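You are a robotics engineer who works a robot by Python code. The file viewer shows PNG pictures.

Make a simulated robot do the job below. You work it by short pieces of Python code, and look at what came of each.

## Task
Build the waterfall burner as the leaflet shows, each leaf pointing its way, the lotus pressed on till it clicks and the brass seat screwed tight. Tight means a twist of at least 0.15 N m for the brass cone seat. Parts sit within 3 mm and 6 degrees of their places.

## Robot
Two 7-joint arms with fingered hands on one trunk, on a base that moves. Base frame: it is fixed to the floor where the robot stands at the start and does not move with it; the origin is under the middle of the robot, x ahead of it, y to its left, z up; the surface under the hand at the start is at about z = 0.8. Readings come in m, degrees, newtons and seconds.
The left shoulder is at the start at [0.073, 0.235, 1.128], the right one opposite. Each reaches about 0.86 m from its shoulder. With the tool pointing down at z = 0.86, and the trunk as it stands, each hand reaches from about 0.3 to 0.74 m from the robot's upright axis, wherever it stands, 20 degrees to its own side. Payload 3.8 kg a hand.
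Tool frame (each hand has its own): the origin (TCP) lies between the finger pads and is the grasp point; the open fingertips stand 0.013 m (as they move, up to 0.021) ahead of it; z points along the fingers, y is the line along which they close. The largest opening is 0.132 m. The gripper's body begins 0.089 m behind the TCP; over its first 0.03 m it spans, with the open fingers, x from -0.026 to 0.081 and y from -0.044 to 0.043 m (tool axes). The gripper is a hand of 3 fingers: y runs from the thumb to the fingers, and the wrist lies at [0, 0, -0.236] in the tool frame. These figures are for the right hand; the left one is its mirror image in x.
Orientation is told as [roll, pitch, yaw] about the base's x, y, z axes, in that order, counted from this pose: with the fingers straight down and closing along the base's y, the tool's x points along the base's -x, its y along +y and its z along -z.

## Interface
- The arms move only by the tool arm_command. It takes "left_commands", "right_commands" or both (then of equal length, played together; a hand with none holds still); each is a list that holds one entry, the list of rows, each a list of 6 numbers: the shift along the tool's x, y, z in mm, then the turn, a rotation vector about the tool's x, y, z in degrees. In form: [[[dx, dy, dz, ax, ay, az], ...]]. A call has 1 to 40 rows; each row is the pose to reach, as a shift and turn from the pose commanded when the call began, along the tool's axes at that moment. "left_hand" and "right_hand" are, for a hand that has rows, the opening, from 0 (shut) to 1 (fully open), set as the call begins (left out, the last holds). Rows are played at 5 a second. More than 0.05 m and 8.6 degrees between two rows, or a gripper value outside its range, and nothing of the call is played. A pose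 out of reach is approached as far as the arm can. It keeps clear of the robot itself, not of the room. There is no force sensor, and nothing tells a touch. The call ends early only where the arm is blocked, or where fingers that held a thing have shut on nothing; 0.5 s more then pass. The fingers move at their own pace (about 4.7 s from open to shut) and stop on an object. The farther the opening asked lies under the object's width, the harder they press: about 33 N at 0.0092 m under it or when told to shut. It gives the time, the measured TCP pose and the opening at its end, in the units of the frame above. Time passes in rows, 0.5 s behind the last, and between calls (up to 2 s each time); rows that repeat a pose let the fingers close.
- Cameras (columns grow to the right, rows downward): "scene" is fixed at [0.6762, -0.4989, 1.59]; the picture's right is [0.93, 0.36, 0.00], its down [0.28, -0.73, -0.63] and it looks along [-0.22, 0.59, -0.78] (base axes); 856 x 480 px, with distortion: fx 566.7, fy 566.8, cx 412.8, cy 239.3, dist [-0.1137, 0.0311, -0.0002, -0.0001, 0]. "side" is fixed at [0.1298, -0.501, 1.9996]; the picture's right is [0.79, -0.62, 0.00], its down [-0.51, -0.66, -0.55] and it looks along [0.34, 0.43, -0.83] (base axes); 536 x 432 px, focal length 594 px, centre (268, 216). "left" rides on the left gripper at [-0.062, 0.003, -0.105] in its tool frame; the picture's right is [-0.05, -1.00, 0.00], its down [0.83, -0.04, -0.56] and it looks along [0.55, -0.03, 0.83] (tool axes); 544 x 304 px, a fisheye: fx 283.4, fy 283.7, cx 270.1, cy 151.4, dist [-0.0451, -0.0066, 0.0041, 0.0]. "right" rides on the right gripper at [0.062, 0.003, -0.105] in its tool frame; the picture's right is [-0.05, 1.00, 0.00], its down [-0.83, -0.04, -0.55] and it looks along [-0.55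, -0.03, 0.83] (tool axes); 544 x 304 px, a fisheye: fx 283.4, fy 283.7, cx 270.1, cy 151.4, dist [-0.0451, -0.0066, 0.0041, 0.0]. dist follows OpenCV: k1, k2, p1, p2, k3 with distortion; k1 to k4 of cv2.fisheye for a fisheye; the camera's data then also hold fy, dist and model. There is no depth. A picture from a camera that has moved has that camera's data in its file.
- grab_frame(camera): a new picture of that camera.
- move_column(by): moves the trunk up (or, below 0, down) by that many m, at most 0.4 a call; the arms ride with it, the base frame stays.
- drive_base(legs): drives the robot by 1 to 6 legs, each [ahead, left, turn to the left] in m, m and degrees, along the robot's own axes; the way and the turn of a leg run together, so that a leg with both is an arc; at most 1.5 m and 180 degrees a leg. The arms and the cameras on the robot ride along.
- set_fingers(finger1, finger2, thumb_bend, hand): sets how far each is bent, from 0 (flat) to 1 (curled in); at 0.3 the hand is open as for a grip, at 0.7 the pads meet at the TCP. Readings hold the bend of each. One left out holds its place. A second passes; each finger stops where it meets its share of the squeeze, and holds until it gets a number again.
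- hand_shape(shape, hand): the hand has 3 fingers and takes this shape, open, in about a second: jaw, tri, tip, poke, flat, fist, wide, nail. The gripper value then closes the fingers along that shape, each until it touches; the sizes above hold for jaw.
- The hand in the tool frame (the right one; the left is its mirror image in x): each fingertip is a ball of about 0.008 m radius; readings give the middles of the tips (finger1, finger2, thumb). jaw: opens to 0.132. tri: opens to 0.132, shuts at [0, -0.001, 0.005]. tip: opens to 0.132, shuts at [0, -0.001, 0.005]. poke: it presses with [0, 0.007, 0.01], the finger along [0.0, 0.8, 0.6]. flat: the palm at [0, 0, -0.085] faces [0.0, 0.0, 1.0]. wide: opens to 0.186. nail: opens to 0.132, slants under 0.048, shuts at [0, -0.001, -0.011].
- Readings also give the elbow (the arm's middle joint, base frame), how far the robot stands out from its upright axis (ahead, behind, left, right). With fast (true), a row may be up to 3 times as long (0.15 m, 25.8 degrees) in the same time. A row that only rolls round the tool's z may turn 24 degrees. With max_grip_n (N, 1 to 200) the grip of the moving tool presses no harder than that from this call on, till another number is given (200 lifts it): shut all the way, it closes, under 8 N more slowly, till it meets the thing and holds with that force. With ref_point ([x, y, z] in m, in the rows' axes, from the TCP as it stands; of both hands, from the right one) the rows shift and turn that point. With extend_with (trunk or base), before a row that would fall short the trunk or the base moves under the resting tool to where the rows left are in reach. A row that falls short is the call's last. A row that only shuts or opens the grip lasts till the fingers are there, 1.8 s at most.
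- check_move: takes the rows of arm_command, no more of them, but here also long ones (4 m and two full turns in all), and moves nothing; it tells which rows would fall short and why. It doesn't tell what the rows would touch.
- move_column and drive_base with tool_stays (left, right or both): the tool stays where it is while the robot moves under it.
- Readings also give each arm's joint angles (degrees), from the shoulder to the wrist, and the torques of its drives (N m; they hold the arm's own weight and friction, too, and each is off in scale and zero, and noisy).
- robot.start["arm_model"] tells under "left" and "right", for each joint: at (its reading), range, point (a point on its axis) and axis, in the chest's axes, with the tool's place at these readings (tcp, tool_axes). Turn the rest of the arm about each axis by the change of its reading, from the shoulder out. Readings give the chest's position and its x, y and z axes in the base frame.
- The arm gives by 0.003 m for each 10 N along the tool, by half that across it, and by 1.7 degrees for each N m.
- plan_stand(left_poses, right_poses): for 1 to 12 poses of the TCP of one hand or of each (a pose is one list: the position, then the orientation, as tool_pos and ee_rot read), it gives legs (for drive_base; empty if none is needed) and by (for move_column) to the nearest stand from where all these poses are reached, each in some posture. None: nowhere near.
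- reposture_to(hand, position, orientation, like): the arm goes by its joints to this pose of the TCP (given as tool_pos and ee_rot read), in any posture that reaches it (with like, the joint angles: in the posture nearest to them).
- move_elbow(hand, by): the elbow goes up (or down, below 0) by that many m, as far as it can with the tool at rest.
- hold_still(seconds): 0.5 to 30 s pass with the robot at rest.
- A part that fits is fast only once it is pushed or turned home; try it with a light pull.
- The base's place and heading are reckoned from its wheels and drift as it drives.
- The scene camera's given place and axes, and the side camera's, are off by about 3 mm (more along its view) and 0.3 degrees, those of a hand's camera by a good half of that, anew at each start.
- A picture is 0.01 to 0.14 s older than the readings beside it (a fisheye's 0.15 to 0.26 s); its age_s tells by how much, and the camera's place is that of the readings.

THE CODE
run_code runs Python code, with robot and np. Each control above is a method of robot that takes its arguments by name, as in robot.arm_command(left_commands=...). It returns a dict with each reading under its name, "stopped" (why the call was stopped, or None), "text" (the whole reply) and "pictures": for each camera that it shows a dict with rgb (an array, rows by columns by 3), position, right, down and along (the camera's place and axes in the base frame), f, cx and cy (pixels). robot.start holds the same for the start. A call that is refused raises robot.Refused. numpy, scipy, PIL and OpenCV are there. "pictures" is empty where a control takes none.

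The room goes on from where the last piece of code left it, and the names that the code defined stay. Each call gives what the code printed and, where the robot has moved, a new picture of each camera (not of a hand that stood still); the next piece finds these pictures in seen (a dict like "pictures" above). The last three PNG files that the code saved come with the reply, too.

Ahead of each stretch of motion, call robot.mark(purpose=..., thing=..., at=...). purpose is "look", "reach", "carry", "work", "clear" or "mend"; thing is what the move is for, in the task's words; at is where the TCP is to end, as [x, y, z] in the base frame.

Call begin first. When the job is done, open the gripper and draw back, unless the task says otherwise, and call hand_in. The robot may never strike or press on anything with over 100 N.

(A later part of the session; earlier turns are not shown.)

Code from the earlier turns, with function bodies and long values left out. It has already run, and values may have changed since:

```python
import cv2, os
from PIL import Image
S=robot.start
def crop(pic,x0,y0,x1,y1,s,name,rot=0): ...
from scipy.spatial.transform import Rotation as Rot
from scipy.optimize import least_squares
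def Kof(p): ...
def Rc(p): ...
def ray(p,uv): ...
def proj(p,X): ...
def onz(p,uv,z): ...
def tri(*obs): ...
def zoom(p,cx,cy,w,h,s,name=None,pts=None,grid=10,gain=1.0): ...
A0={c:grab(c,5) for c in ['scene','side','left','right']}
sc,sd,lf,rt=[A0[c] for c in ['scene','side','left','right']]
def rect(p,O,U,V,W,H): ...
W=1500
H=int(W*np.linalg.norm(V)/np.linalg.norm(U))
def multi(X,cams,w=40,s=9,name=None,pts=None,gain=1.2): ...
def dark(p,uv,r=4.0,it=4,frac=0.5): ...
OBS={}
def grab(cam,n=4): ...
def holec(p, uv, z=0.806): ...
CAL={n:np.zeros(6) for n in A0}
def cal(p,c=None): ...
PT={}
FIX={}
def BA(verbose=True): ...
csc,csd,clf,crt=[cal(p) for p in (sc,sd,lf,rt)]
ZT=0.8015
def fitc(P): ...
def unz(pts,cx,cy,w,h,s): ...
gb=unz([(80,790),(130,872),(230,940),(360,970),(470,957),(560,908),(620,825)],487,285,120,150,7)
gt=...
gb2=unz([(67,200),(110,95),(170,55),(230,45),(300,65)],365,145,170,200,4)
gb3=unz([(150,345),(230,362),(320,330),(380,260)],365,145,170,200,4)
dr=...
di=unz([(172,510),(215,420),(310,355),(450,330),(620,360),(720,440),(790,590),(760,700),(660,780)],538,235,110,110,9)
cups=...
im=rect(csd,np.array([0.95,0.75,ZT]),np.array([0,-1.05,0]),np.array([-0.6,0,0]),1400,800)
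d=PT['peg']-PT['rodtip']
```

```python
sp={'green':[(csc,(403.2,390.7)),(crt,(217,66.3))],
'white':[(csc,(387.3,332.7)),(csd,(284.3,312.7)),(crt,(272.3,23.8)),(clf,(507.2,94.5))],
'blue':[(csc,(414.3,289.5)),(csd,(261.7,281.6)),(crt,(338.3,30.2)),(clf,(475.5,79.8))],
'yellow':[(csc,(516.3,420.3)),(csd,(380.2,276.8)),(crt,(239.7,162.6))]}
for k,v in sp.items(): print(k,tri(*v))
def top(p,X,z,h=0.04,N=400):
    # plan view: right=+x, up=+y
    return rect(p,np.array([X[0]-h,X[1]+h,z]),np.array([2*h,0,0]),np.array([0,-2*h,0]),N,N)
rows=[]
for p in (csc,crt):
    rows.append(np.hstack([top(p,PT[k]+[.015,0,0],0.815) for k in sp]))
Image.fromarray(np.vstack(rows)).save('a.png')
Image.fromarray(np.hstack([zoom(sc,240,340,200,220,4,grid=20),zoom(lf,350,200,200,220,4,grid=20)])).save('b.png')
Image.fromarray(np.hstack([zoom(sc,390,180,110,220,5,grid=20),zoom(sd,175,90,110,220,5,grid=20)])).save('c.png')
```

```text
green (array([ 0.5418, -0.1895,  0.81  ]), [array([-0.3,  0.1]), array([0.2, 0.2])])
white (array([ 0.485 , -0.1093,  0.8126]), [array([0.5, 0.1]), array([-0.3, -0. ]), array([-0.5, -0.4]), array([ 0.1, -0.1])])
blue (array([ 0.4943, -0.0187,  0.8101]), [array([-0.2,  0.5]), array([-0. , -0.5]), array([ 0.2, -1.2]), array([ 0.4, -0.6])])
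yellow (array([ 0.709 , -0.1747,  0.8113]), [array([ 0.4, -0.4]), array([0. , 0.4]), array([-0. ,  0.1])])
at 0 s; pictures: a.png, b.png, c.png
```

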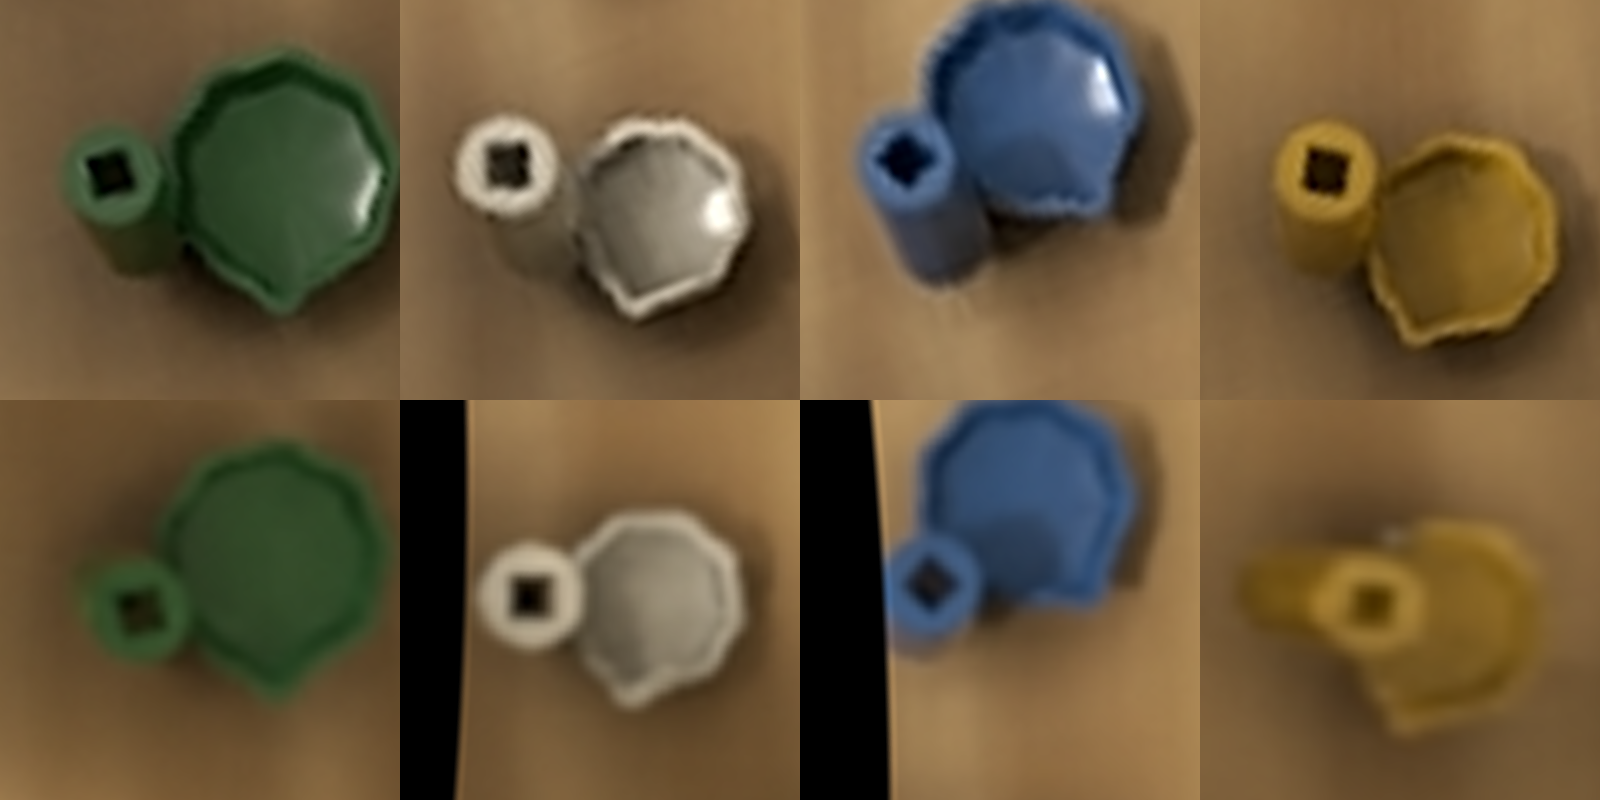

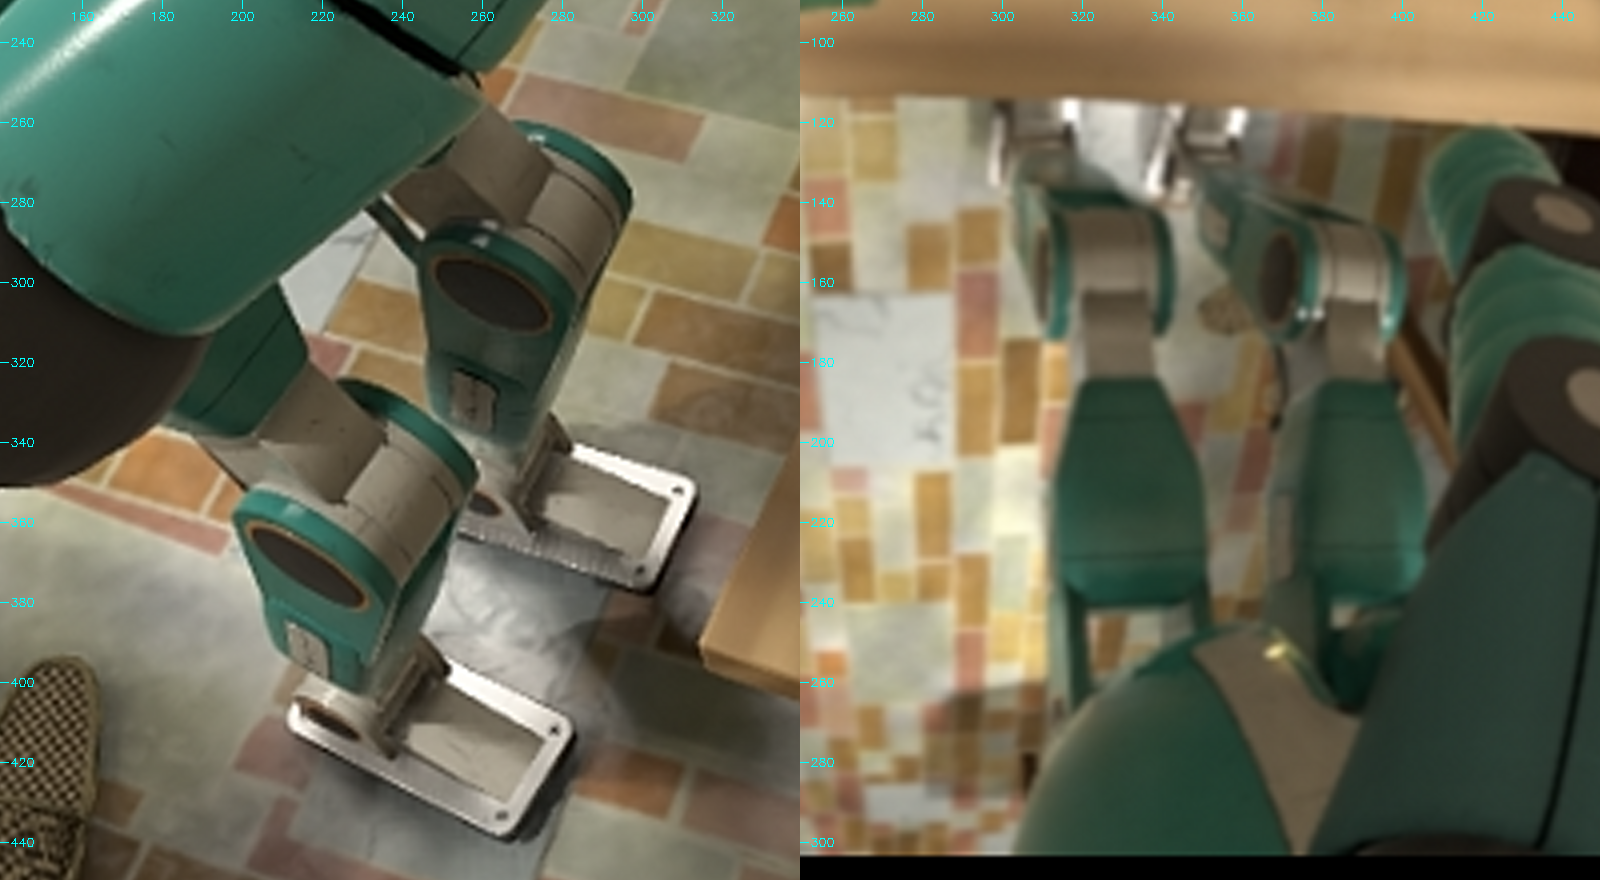

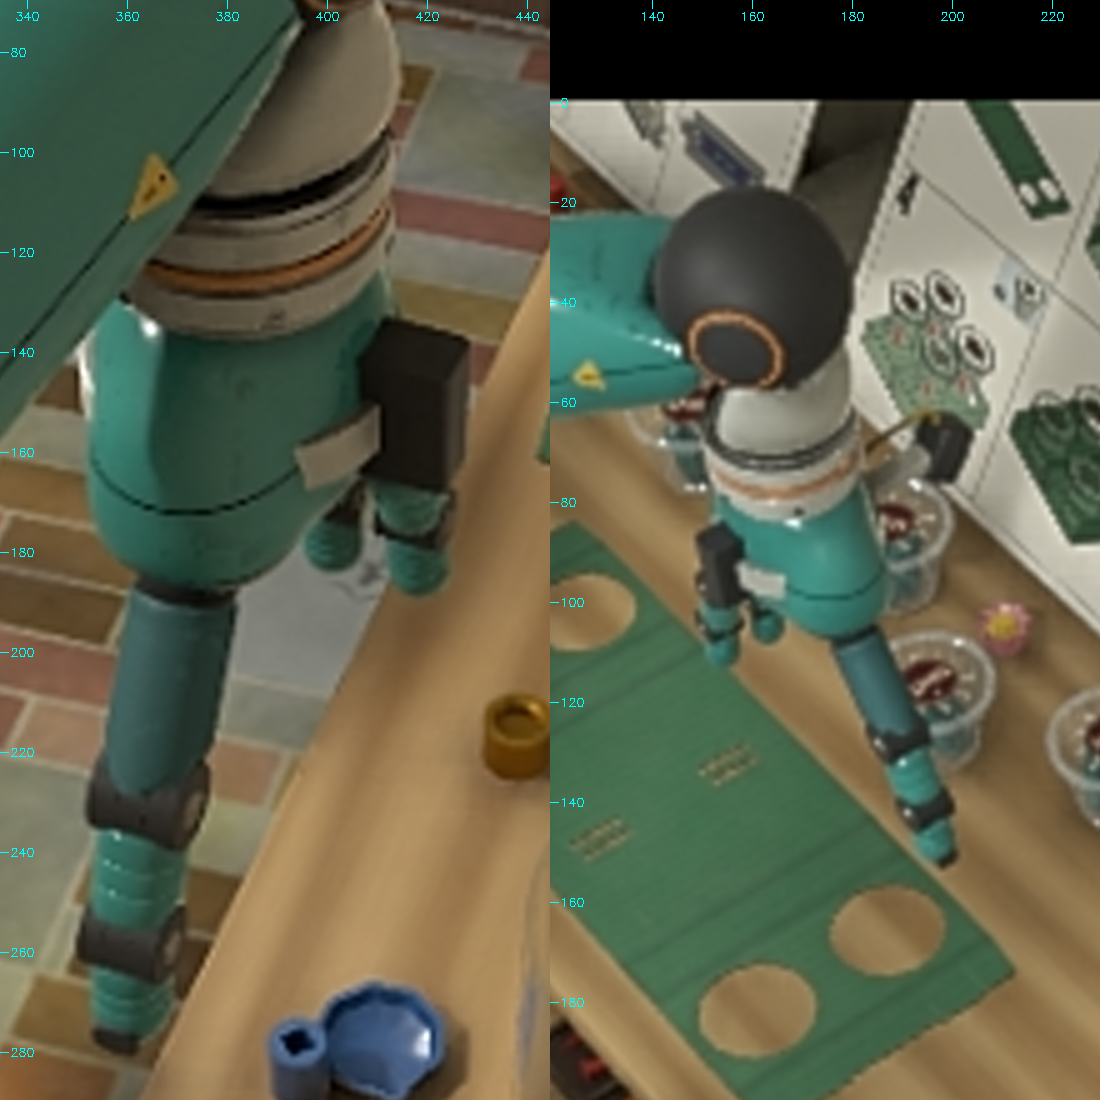

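```python
print('knee',tri((csc,(247,352)),(clf,(388,146))),'chest',onz(clf,(368,233),0.95))
R0=np.diag([-1.,1,-1])
def Rof(rpy): return Rot.from_euler('xyz',rpy,degrees=True).as_matrix()@R0
def rpyof(R): return Rot.from_matrix(R@R0.T).as_euler('xyz',degrees=True)
AM=S['arm_model'];ST=S
def fk(h,q,cp=None,ca=None,full=False):
    m=AM[h];cp=np.array(ST['chest position']) if cp is None else cp;ca=np.array(ST['chest axes']) if ca is None else ca
    R=np.eye(3);t=np.zeros(3);pts=[]
    for i in range(7):
        a=np.array(m['axis'][i]);a/=np.linalg.norm(a);p=np.array(m['point'][i]);pts.append(R@p+t)
        Ri=Rot.from_rotvec(a*np.radians(q[i]-m['at'][i])).as_matrix()
        t=t+R@(p-Ri@p);R=R@Ri
    P=cp+ca.T@(R@np.array(m['tcp'])+t);Rt=ca.T@R@np.array(m['tool_axes']).T
    if full: return P,Rt,cp+np.array(pts)@ca
    return P,Rt
for h in('left','right'):
    P,R,pts=fk(h,S[h+'_joint angles'],full=True);print(P,rpyof(R),pts[1],pts[3],pts[5])
def ik(h,P,R,q0,cp=None,ca=None,w=0.002):
    rg=np.array(AM[h]['range']);q0=np.clip(np.array(q0,float),rg[:,0]+1,rg[:,1]-1)
    def f(q):
        p,r=fk(h,q,cp,ca)
        return np.r_[(p-P)*1000,np.degrees(Rot.from_matrix(r@R.T).as_rotvec())*3,w*(q-q0)]
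    o=least_squares(f,q0,bounds=(rg[:,0],rg[:,1]),max_nfev=60)
    return o.x,np.linalg.norm(o.fun[:6])
tests=[('left','lotus',[.707,.485,.82],0),('left','lotus up',[.707,.485,.92],0),('left','peg',[.63,.177,.83],0),('left','seat',[.479,.144,.82],0),('left','top',[.659,.151,.99],0),
('right','green',[.511,-.17,.83],15),('right','blue',[.46,-.019,.83],45),('right','white',[.464,-.088,.83],0),('right','yellow',[.69,-.148,.83],0),('right','top',[.659,.151,.99],0),('right','top-88',[.659,.151,.99],-88),('right','top92',[.659,.151,.99],92),('right','low',[.659,.151,.85],0),('right','over glass',[.6,0,1.02],0)]
for b in ([0.12,0.1],[0.15,0.12]):
    cp=np.array(S['chest position'])+[b[0],b[1],0];print(b)
    for h,n,P,y in tests:
        q,e=ik(h,np.array(P),Rof([0,0,y]),S[h+'_joint angles'],cp);print(h,n,np.round(q),round(e,1))
print(robot.plan_stand(left_poses=[P+[0,0,y] for h,n,P,y in tests if h=='left'],right_poses=[P+[0,0,y] for h,n,P,y in tests if h=='right'])['text'])
```

```text
knee (array([ 0.1324, -0.0901,  0.4526]), [array([4.2, 3.2]), array([-0.6,  3.7])]) chest [0.3353 0.1767 0.95  ]
[0.507  0.2944 1.0378] [-0.0241 -0.0008  0.0848] [0.0718 0.2354 1.1288] [0.2821 0.4735 1.1913] [0.5069 0.2945 1.2741]
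[ 0.4941 -0.1128  1.0898] [ 0.0358 -0.0589 -0.1702] [ 0.072  -0.2347  1.1318] [ 0.3678 -0.3501  1.1945] [ 0.4939 -0.1129  1.3261]
[0.12, 0.1]
left lotus [ 85.  68. -67.  70. -91.  82. -69.] 0.0
left lotus up [ 94.  72. -64.  72. -88.  92. -69.] 0.0
left peg [ 96.  45. -72.  93. -97.  87. -21.] 0.0
left seat [112.  45. -95. 122. -94.  69.  11.] 0.0
left top [117.  44. -75.  81. -79.  94. -26.] 0.0
right green [ 75.  83. -62. 127.  84. -80. -42.] 0.0
right blue [ 83.  56. -65. 133.  78. -93. -41.] 0.0
right white [ 75.  70. -59. 137.  79. -90.  -7.] 0.0
right yellow [ 82.  57. -54.  83.  78. -92. -49.] 0.0
right top [ 115.   24.  -63.   65.   89. -102.  -24.] 0.0
right top-88 [ 115.   24.  -63.   65.   89. -102.   64.] 0.0
right top92 [ 115.   24.  -62.   65.   89. -103. -116.] 0.0
right low [104.  22. -71.  67.  83. -89. -24.] 0.0
right over glass [ 105.   51.  -53.   99.   97. -109.  -17.] 0.0
[0.15, 0.12]
left lotus [ 83.  72. -67.  82. -91.  81. -62.] 0.0
left lotus up [ 92.  76. -63.  83. -87.  92. -61.] 0.0
left peg [102.  45. -81.  99. -93.  81. -14.] 0.0
left seat [114.  41. -97. 125. -95.  68.  18.] 0.0
left top [114.  42. -69.  87. -82.  98. -19.] 0.0
right green [ 75.  91. -65. 133.  84. -76. -42.] 0.0
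right blue [ 81.  60. -65. 141.  77. -93. -38.] 0.0
right white [ 73.  76. -59. 143.  78. -87.  -6.] 0.0
right yellow [ 77.  62. -51.  91.  79. -93. -47.] 0.0
right top [ 113.   30.  -62.   78.   91. -103.  -17.] 0.0
right top-88 [ 114.   31.  -65.   78.   94. -101.   71.] 0.0
right top92 [ 112.   29.  -60.   78.   90. -104. -109.] 0.0
right low [101.  28. -71.  80.  83. -90. -17.] 0.0
right over glass [ 103.   56.  -52.  107.  100. -109.  -13.] 0.0
legs: [[0.15, 0.15, 0.0]]
by: 0.0
at 0 s; pictures: scene, side
```

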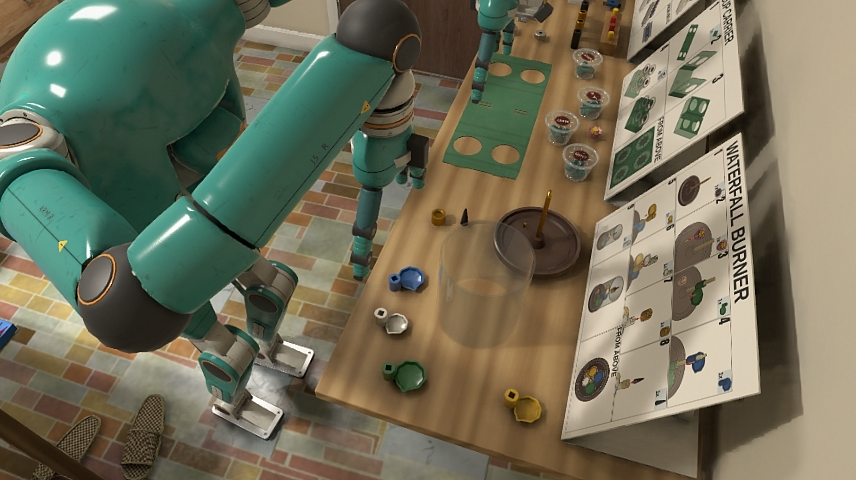

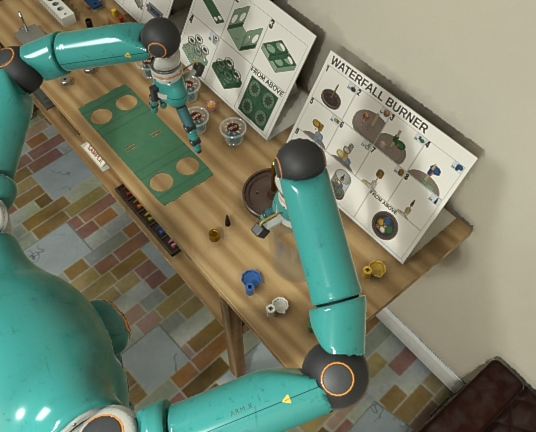

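```python
b=[0.12,0.18];cp=np.array(S['chest position'])+[b[0],b[1],0]
tests2=tests+[('left','lotus',[.707,.485,.82],-108),('left','lotus',[.707,.485,.9],-108),('right','whiteup',[.464,-.088,.89],0),('right','blueup',[.46,-.019,.89],45)]
ok=True
for h,n,P,y in tests2:
    q,e=ik(h,np.array(P),Rof([0,0,y]),S[h+'_joint angles'],cp);print(h,n,np.round(q),round(e,1));ok&=e<0.5
LOG=[]
def upd(r,show=True,keys=('tool_pos','ee_rot','width','joint angles','fingertips','joint torques'),hands=('left','right')):
    global ST
    ST=r;LOG.append({k:v for k,v in r.items() if k!='pictures'})
    if show:
        print('t',r['time'],'stopped',r['stopped'])
        extra=[l for l in r['text'].split('\n') if l.split(':')[0] not in r]
        if extra: print(extra)
        for h in hands: print(h,*[f"{k}={r[h+'_'+k]}" for k in keys])
    return r
if ok:
    robot.mark(purpose='reach',thing='lotus',at=[0.628,0.475,1.037])
    r=upd(robot.drive_base(legs=[[0.12,0.18,0]]));print(r['text'])
```

```text
left lotus [ 88.  63. -68.  76. -93.  83. -58.] 0.0
left lotus up [ 96.  66. -65.  77. -89.  93. -57.] 0.0
left peg [104.  33. -79.  83. -93.  83. -18.] 0.0
left seat [109.  31. -88. 111. -94.  76.  13.] 0.0
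left top [121.  31. -77.  69. -79.  94. -25.] 0.0
right green [ 76.  96. -68. 124.  89. -71. -57.] 0.0
right blue [ 77.  73. -63. 138.  79. -87. -53.] 0.0
right white [ 74.  88. -63. 137.  82. -78. -21.] 0.0
right yellow [ 79.  65. -53.  80.  81. -90. -59.] 0.0
right top [ 109.   36.  -59.   78.   89. -105.  -25.] 0.0
right top-88 [ 109.   36.  -59.   78.   89. -105.   63.] 0.0
right top92 [ 109.   36.  -60.   78.   90. -104. -117.] 0.0
right low [ 98.  35. -67.  80.  81. -92. -25.] 0.0
right over glass [ 100.   63.  -50.  103.   98. -109.  -25.] 0.0
left lotus [  94.   64.  -78.   76.  -87.   78. -166.] 0.0
left lotus [  96.   66.  -67.   78.  -88.   90. -165.] 0.0
right whiteup [ 81.  92. -59. 138.  93. -82. -23.] 0.0
right blueup [ 81.  75. -54. 139.  90. -92. -52.] 0.0
t 2.3 stopped None
left tool_pos=[0.6259, 0.4716, 1.0371] ee_rot=[0.0, 0.0, 0.1] width=0.132 joint angles=[103.7, 77.4, -58.5, 95.1, -78.5, 105.0, -45.6] fingertips=[[-0.0118, 0.0739, 0.0053], [0.0118, 0.0742, 0.0052], [0.0002, -0.0751, 0.0038]] joint torques=[10.06, 5.81, 5.08, -1.18, -0.11, -0.22, -0.03]
right tool_pos=[0.6137, 0.0641, 1.089] ee_rot=[0.1, 0.0, 0.0] width=0.1316 joint angles=[112.4, 50.7, -51.1, 90.1, 99.9, -115.2, -21.6] fingertips=[[0.0111, 0.0745, 0.0042], [-0.0115, 0.0737, 0.0051], [-0.0006, -0.0752, 0.0044]] joint torques=[15.36, 3.6, 5.73, -0.31, 0.19, 0.1, -0.01]
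time: 2.3
left_tool_pos: [0.6259, 0.4716, 1.0371]
left_ee_rot: [0.0, 0.0, 0.1]
left_width: 0.132
left_shape: jaw
left_bend: [0.3, 0.3, 0.3]
left_fingertips: [[-0.0118, 0.0739, 0.0053], [0.0118, 0.0742, 0.0052], [0.0002, -0.0751, 0.0038]]
left_joint angles: [103.7, 77.4, -58.5, 95.1, -78.5, 105.0, -45.6]
left_joint torques: [10.06, 5.81, 5.08, -1.18, -0.11, -0.22, -0.03]
left_elbow: [0.4029, 0.6516, 1.1908]
right_tool_pos: [0.6137, 0.0641, 1.089]
right_ee_rot: [0.1, 0.0, 0.0]
right_width: 0.1316
right_shape: jaw
right_bend: [0.3, 0.3, 0.3]
right_fingertips: [[0.0111, 0.0745, 0.0042], [-0.0115, 0.0737, 0.0051], [-0.0006, -0.0752, 0.0044]]
right_joint angles: [112.4, 50.7, -51.1, 90.1, 99.9, -115.2, -21.6]
right_joint torques: [15.36, 3.6, 5.73, -0.31, 0.19, 0.1, -0.01]
right_elbow: [0.4852, -0.1738, 1.1942]
trunk travel left (down, up): [-0.417, 0.064]
robot x, y, heading: [0.1184, 0.1821, 0.3]
stands out: [0.594, 0.28, 0.541, 0.425]
chest position: [0.1452, 0.1775, 1.1199]
chest axes: [[0.9321, 0.0005, -0.3623], [-0.0003, 1.0, 0.0006], [0.3623, -0.0005, 0.9321]]
at 2 s; pictures: scene, right, left, side
```

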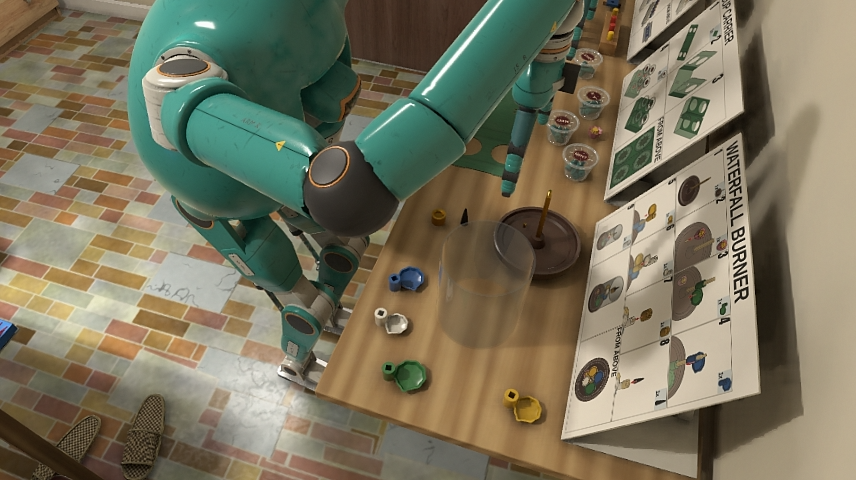

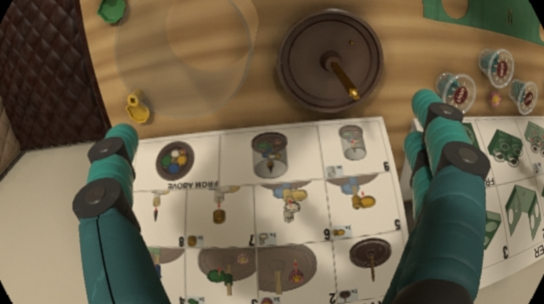

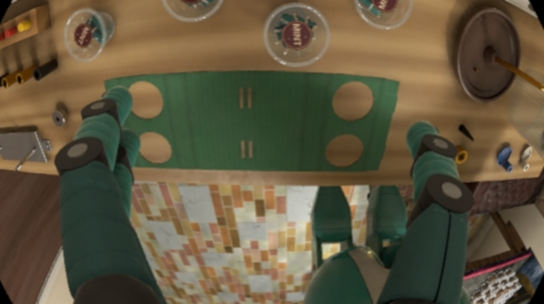

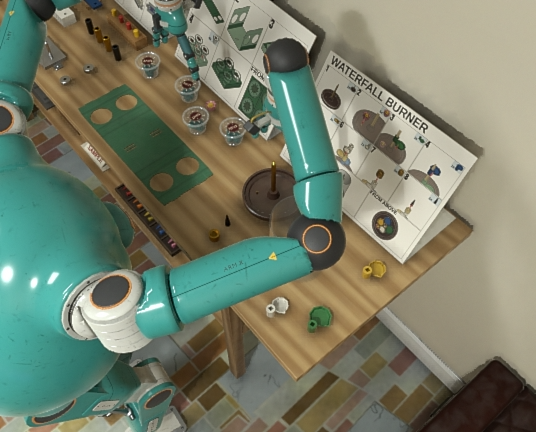

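```python
A1={c:grab(c,4) for c in ['scene','side','left','right']}
for p in A1.values(): print(p['position'])
sc1,sd1,lf1,rt1=[A1[c] for c in ['scene','side','left','right']]
zoom(rt1,332,60,120,120,8,'a.png',gain=1.6,pts=proj(cal(rt1),[PT['peg'],PT['rodtip']]))
Image.fromarray(np.hstack([zoom(lf1,495,55,100,110,8,gain=1.6,pts=proj(cal(lf1),[PT['peg'],PT['rodtip']])),zoom(sd1,272,190,80,80,11,gain=1.6)])).save('b.png')
Image.fromarray(rect(cal(rt1),PT['TL'],PT['TR']-PT['TL'],PT['BR']-PT['TR'],W,H)).save('c.png')
```

```text
[ 0.6762 -0.4989  1.59  ]
[ 0.1298 -0.501   1.9996]
[0.6889 0.4772 1.144 ]
[0.5509 0.0677 1.1916]
at 2 s; pictures: a.png, b.png, c.png
```

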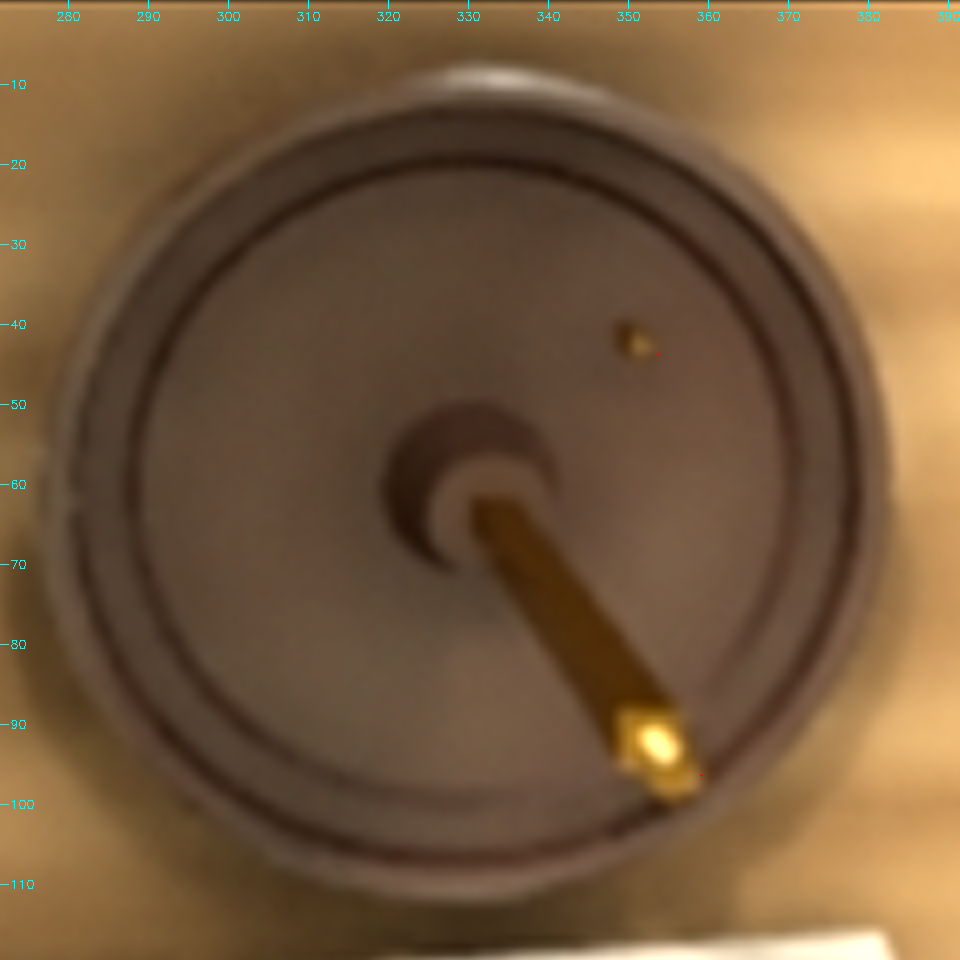

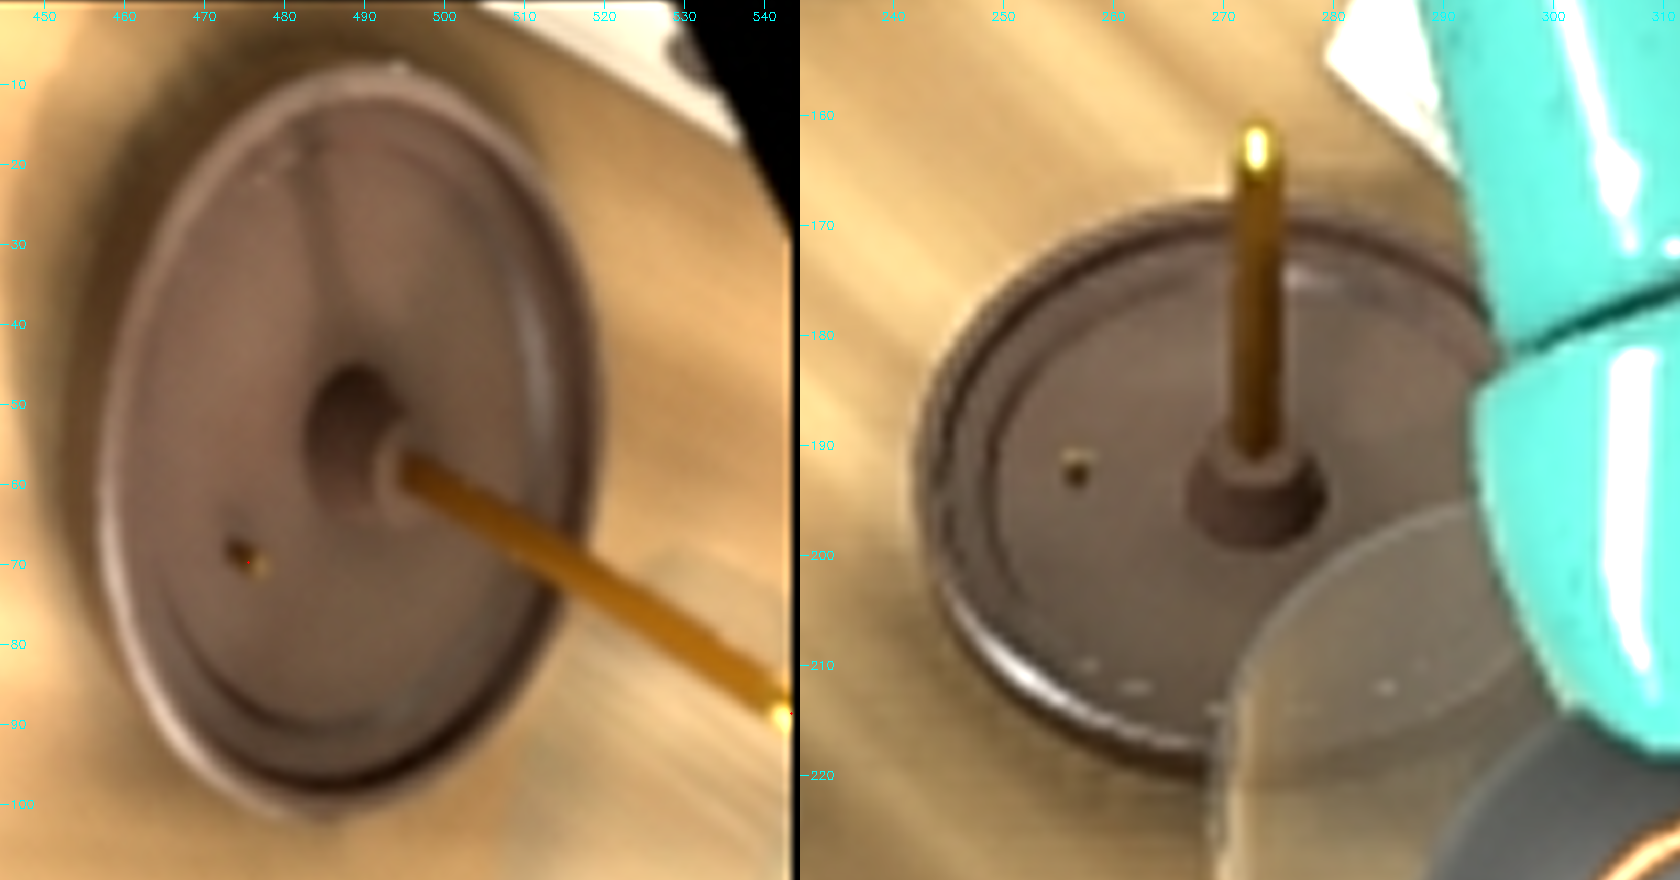

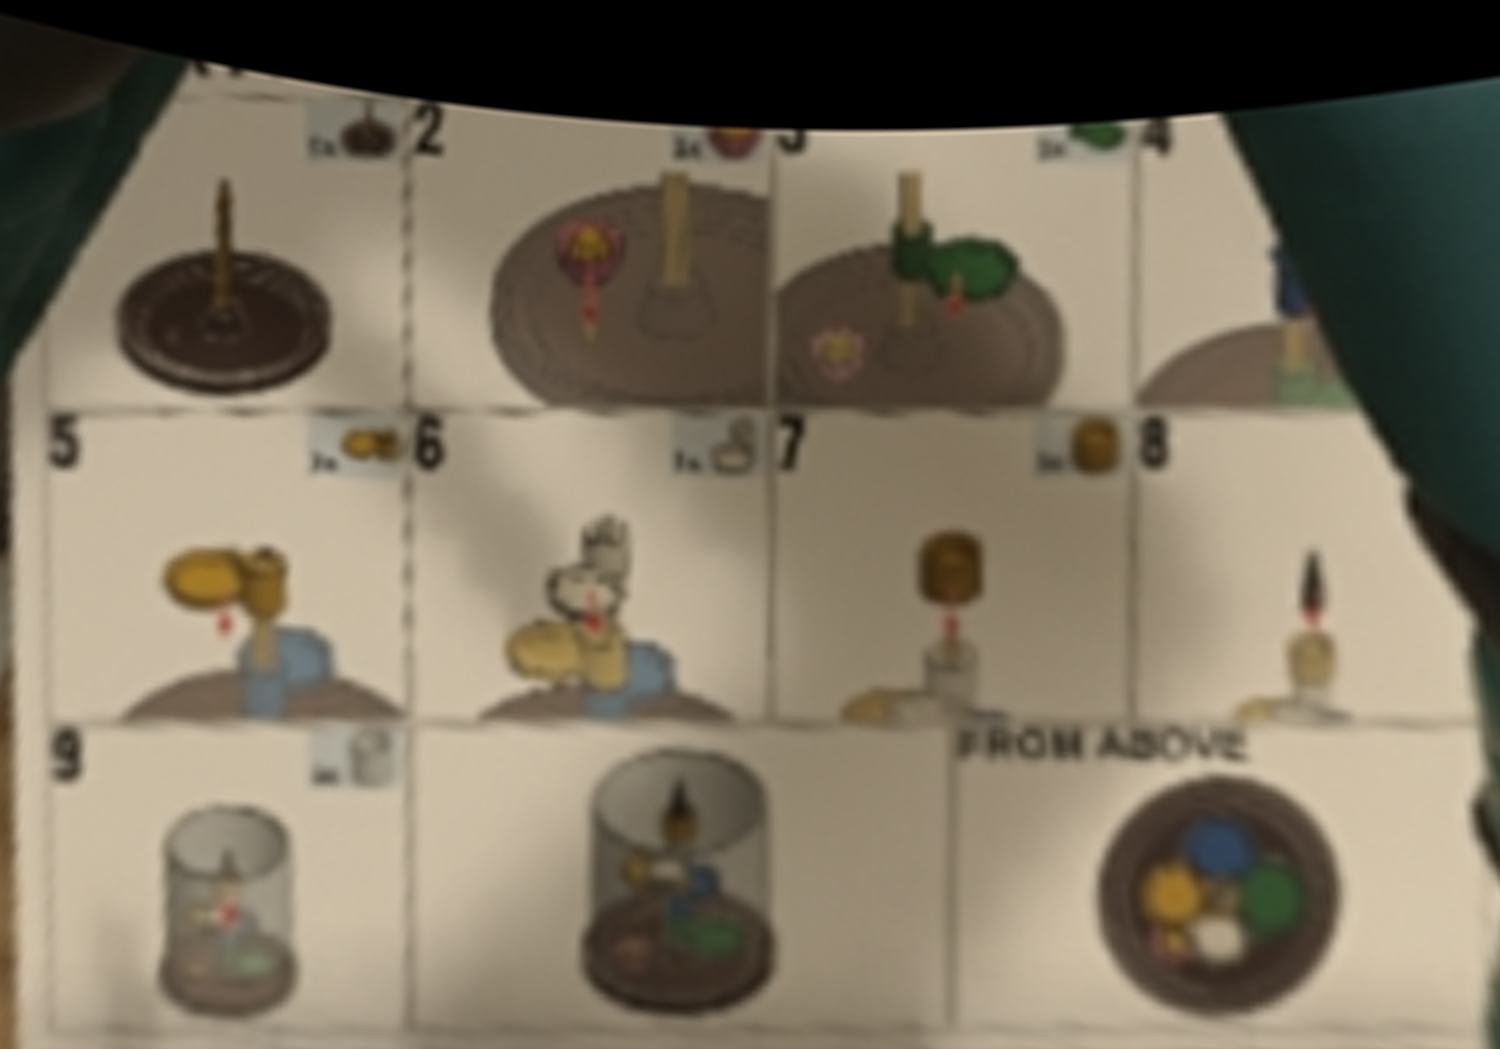

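```python
from scipy.spatial.transform import Slerp
from scipy.ndimage import gaussian_filter1d
MNT={'left':np.array([-.062,.003,-.105]),'right':np.array([.062,.003,-.105])}
CMD={}
for h,p0,p1 in(('left',lf,lf1),('right',rt,rt1)):
    e0=np.mean([S[h+'_tool_pos'],p0['position']-R0@MNT[h]],0);e1=np.mean([ST[h+'_tool_pos'],p1['position']-R0@MNT[h]],0)
    print(h,e0,e1,e1-e0)
    CMD[h]=[(e0+[0.1192,0.1775,0]+e1)/2,R0.copy()]
print(CMD)
def Y(y): return Rof([0,0,y])
def dense(h,wps,blend=0.02):
    # wps: [(pos,R)], returns dense smoothed samples; length counts 1 deg as 3.5 mm
    P=[CMD[h][0]];Q=[Rot.from_matrix(CMD[h][1]).as_quat()]
    for p,R in wps:
        p=np.array(p,float);p0=P[-1];r0=Rot.from_quat(Q[-1]);rv=(Rot.from_matrix(R)*r0.inv()).as_rotvec()
        L=max(np.linalg.norm(p-p0),np.degrees(np.linalg.norm(rv))*0.0035);n=max(2,int(L/0.0005))
        for t in np.arange(1,n+1)/n:
            q=(Rot.from_rotvec(rv*t)*r0).as_quat()
            if q@Q[-1]<0:q=-q
            P.append(p0+(p-p0)*t);Q.append(q)
    A=np.c_[np.array(P),np.array(Q)]
    if blend and len(wps)>1:
        s=blend/0.0005/2;m=min(len(A)-1,int(4*s)+1)
        B=np.r_[2*A[0]-A[m:0:-1],A,2*A[-1]-A[-2:-m-2:-1]]
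        A=gaussian_filter1d(B,s,axis=0)[m:-m]
    return A
def plan(h,wps,step=0.028,astep=8.0,blend=0.02,n=None,ease=(2,3)):
    A=dense(h,wps,blend);r=Rot.from_quat(A[:,3:])
    d=np.maximum(np.linalg.norm(np.diff(A[:,:3],axis=0),axis=1)/step,np.degrees((r[1:]*r[:-1].inv()).magnitude())/astep)
    s=np.r_[0,np.cumsum(d)]
    def prof(n):
        i=np.arange(n);return np.minimum(1,np.minimum((i+1)/(ease[0]+1),(n-i)/(ease[1]+1)))
    if n is None:
        n=1
        while prof(n).sum()<s[-1]: n+=1
    u=np.cumsum(prof(n));u=u/u[-1]*s[-1]
    B=np.array([np.interp(u,s,A[:,j]) for j in range(7)]).T
    out=[(b[:3],Rot.from_quat(b[3:]).as_matrix()) for b in B];out[-1]=(np.array(wps[-1][0],float),wps[-1][1])
    return out
def torows(h,poses):
    P0_,R0_=CMD[h]
    return [[round(float(v),3) for v in np.r_[R0_.T@(p-P0_)*1000,np.degrees(Rot.from_matrix(R0_.T@R).as_rotvec())]] for p,R in poses]
def chk(**ps):
    r=robot.check_move(**{h+'_commands':[torows(h,p)] for h,p in ps.items()});print({h:len(p) for h,p in ps.items()},r['text']);return r
ERR=[]
def play(left=None,right=None,lw=None,rw=None,**kw):
    ps={h:p for h,p in(('left',left),('right',right)) if p is not None}
    a={h+'_commands':[torows(h,p)] for h,p in ps.items()}
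    if lw is not None:a['left_hand']=lw
    if rw is not None:a['right_hand']=rw
    r=robot.arm_command(**a,**kw)
    for h,p in ps.items(): CMD[h]=[np.array(p[-1][0],float),p[-1][1]]
    upd(r,hands=list(ps))
    for h in ps:
        e=(np.array(r[h+'_tool_pos'])-CMD[h][0])*1000;er=np.degrees(Rot.from_matrix(Rof(r[h+'_ee_rot'])@CMD[h][1].T).as_rotvec())
        e2=(r['pictures'][h]['position']-Rof(r[h+'_ee_rot'])@MNT[h]-CMD[h][0])*1000 if h in r['pictures'] else e*np.nan
        e3=(fk(h,r[h+'_joint angles'],CP,CA)[0]-CMD[h][0])*1000
        ERR.append((h,e,e2,e3));print(h,'cmd',CMD[h][0],'err',np.round(e,1),np.round(e2,1),'fk',np.round(e3,1),'rot',np.round(er,2),'chest',r['chest position'])
    if r['stopped']: print('!!! STOPPED',r['text'])
    return r
CP=np.array([0.1452,0.1775,1.1203]);CA=np.array([[0.9319,0,-0.3626],[0,1,0],[0.3626,0,0.9319]])
pl=plan('left',[([0.69,0.485,0.96],Y(-75)),([0.7065,0.485,0.895],Y(-110))])
pr=plan('right',[([0.53,-0.14,1.02],Y(12)),([0.511,-0.172,0.94],Y(17)),([0.511,-0.172,0.885],Y(17))],n=len(pl),blend=0.04)
r=chk(left=pl,right=pr);print(r.keys())
print(np.max(np.linalg.norm(np.diff([p for p,R in pr],axis=0),axis=1)))
```

```text
left [0.5078 0.2953 1.0374] [0.6264 0.4729 1.038 ] [0.1186 0.1776 0.0007]
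right [ 0.4943 -0.1124  1.0875] [0.6133 0.0644 1.0878] [0.119  0.1768 0.0004]
{'left': [array([0.6267, 0.4728, 1.0377]), array([[-1.,  0.,  0.],
       [ 0.,  1.,  0.],
       [ 0.,  0., -1.]])], 'right': [array([0.6134, 0.0648, 1.0876]), array([[-1.,  0.,  0.],
       [ 0.,  1.,  0.],
       [ 0.,  0., -1.]])]}
{'left': 17, 'right': 17} every row is in reach
left fingertips at the last pose, as now bent (base frame): [[0.772, 0.448, 0.889], [0.781, 0.471, 0.889], [0.636, 0.51, 0.89]]
right fingertips at the last pose, as now bent (base frame): [[0.478, -0.104, 0.881], [0.501, -0.097, 0.881], [0.533, -0.243, 0.882]]
dict_keys(['stopped', 'text', 'every row is in reach', 'left fingertips at the last pose, as now bent (base frame)', 'right fingertips at the last pose, as now bent (base frame)', 'pictures'])
0.025478778492715386
at 2 s; pictures: scene, side
```

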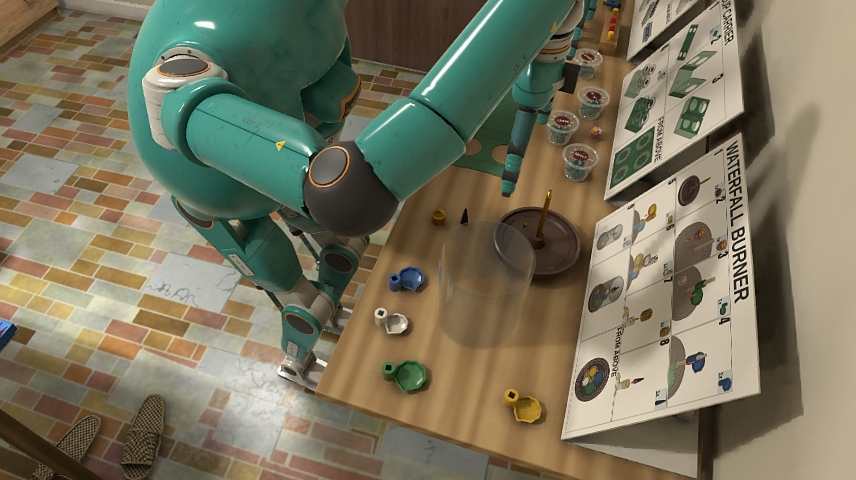

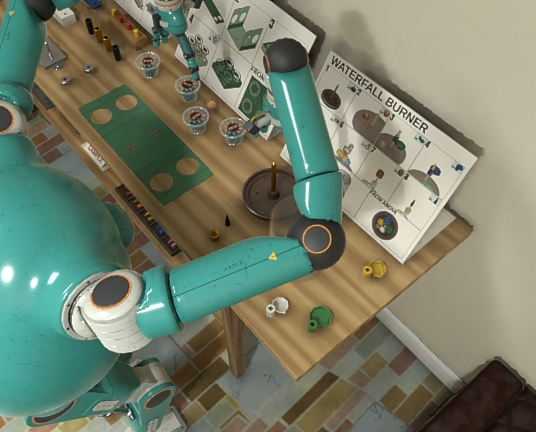

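```python
robot.mark(purpose='reach',thing='lotus',at=[0.7065,0.485,0.895])
r=play(left=pl,right=pr,lw=0.040/0.132,rw=0.036/0.132)
def hgrab(h,n=3):
    p=grab(h,n);p['read']=p['position'].copy();p['tcp']=CMD[h][0].copy();p['R']=CMD[h][1].copy();p['position']=CMD[h][0]+CMD[h][1]@MNT[h];return p
lf2=hgrab('left');rt2=hgrab('right')
zoom(lf2,272,100,200,200,5,'a.png',gain=1.4,grid=20,pts=proj(cal(lf2),[PT['lotus']]))
zoom(rt2,272,100,200,200,5,'b.png',gain=1.4,grid=20,pts=proj(cal(rt2),[PT['green']]))
```

```text
t 6.3 stopped None
left tool_pos=[0.7071, 0.4865, 0.8938] ee_rot=[0.1, 0.1, -110.0] width=0.0406 joint angles=[91.7, 65.3, -61.4, 77.8, -91.8, 92.5, -167.1] fingertips=[[-0.0123, 0.0278, 0.0054], [0.0127, 0.0279, 0.0046], [-0.0005, -0.0294, 0.0041]] joint torques=[12.4, 8.73, 5.2, 0.47, 0.05, -0.19, 0.02]
right tool_pos=[0.5118, -0.1722, 0.8864] ee_rot=[0.0, 0.2, 16.7] width=0.036 joint angles=[83.3, 100.1, -66.7, 124.9, 96.3, -77.2, -60.5] fingertips=[[0.0119, 0.0261, 0.0052], [-0.0121, 0.0256, 0.0045], [-0.0002, -0.0271, 0.0041]] joint torques=[7.59, 6.64, 5.4, -0.52, 0.23, 0.11, -0.03]
left cmd [0.7065 0.485  0.895 ] err [ 0.6  1.5 -1.2] [nan nan nan] fk [-0.9 -0.7  0.7] rot [ 0.06 -0.13 -0.  ] chest [0.1464, 0.1783, 1.1188]
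right cmd [ 0.511 -0.172  0.885] err [ 0.8 -0.2  1.4] [nan nan nan] fk [-1.2 -0.3  3.3] rot [-0.06  0.19 -0.3 ] chest [0.1464, 0.1783, 1.1188]
at 6 s; pictures: scene, right, left, side, a.png, b.png
```

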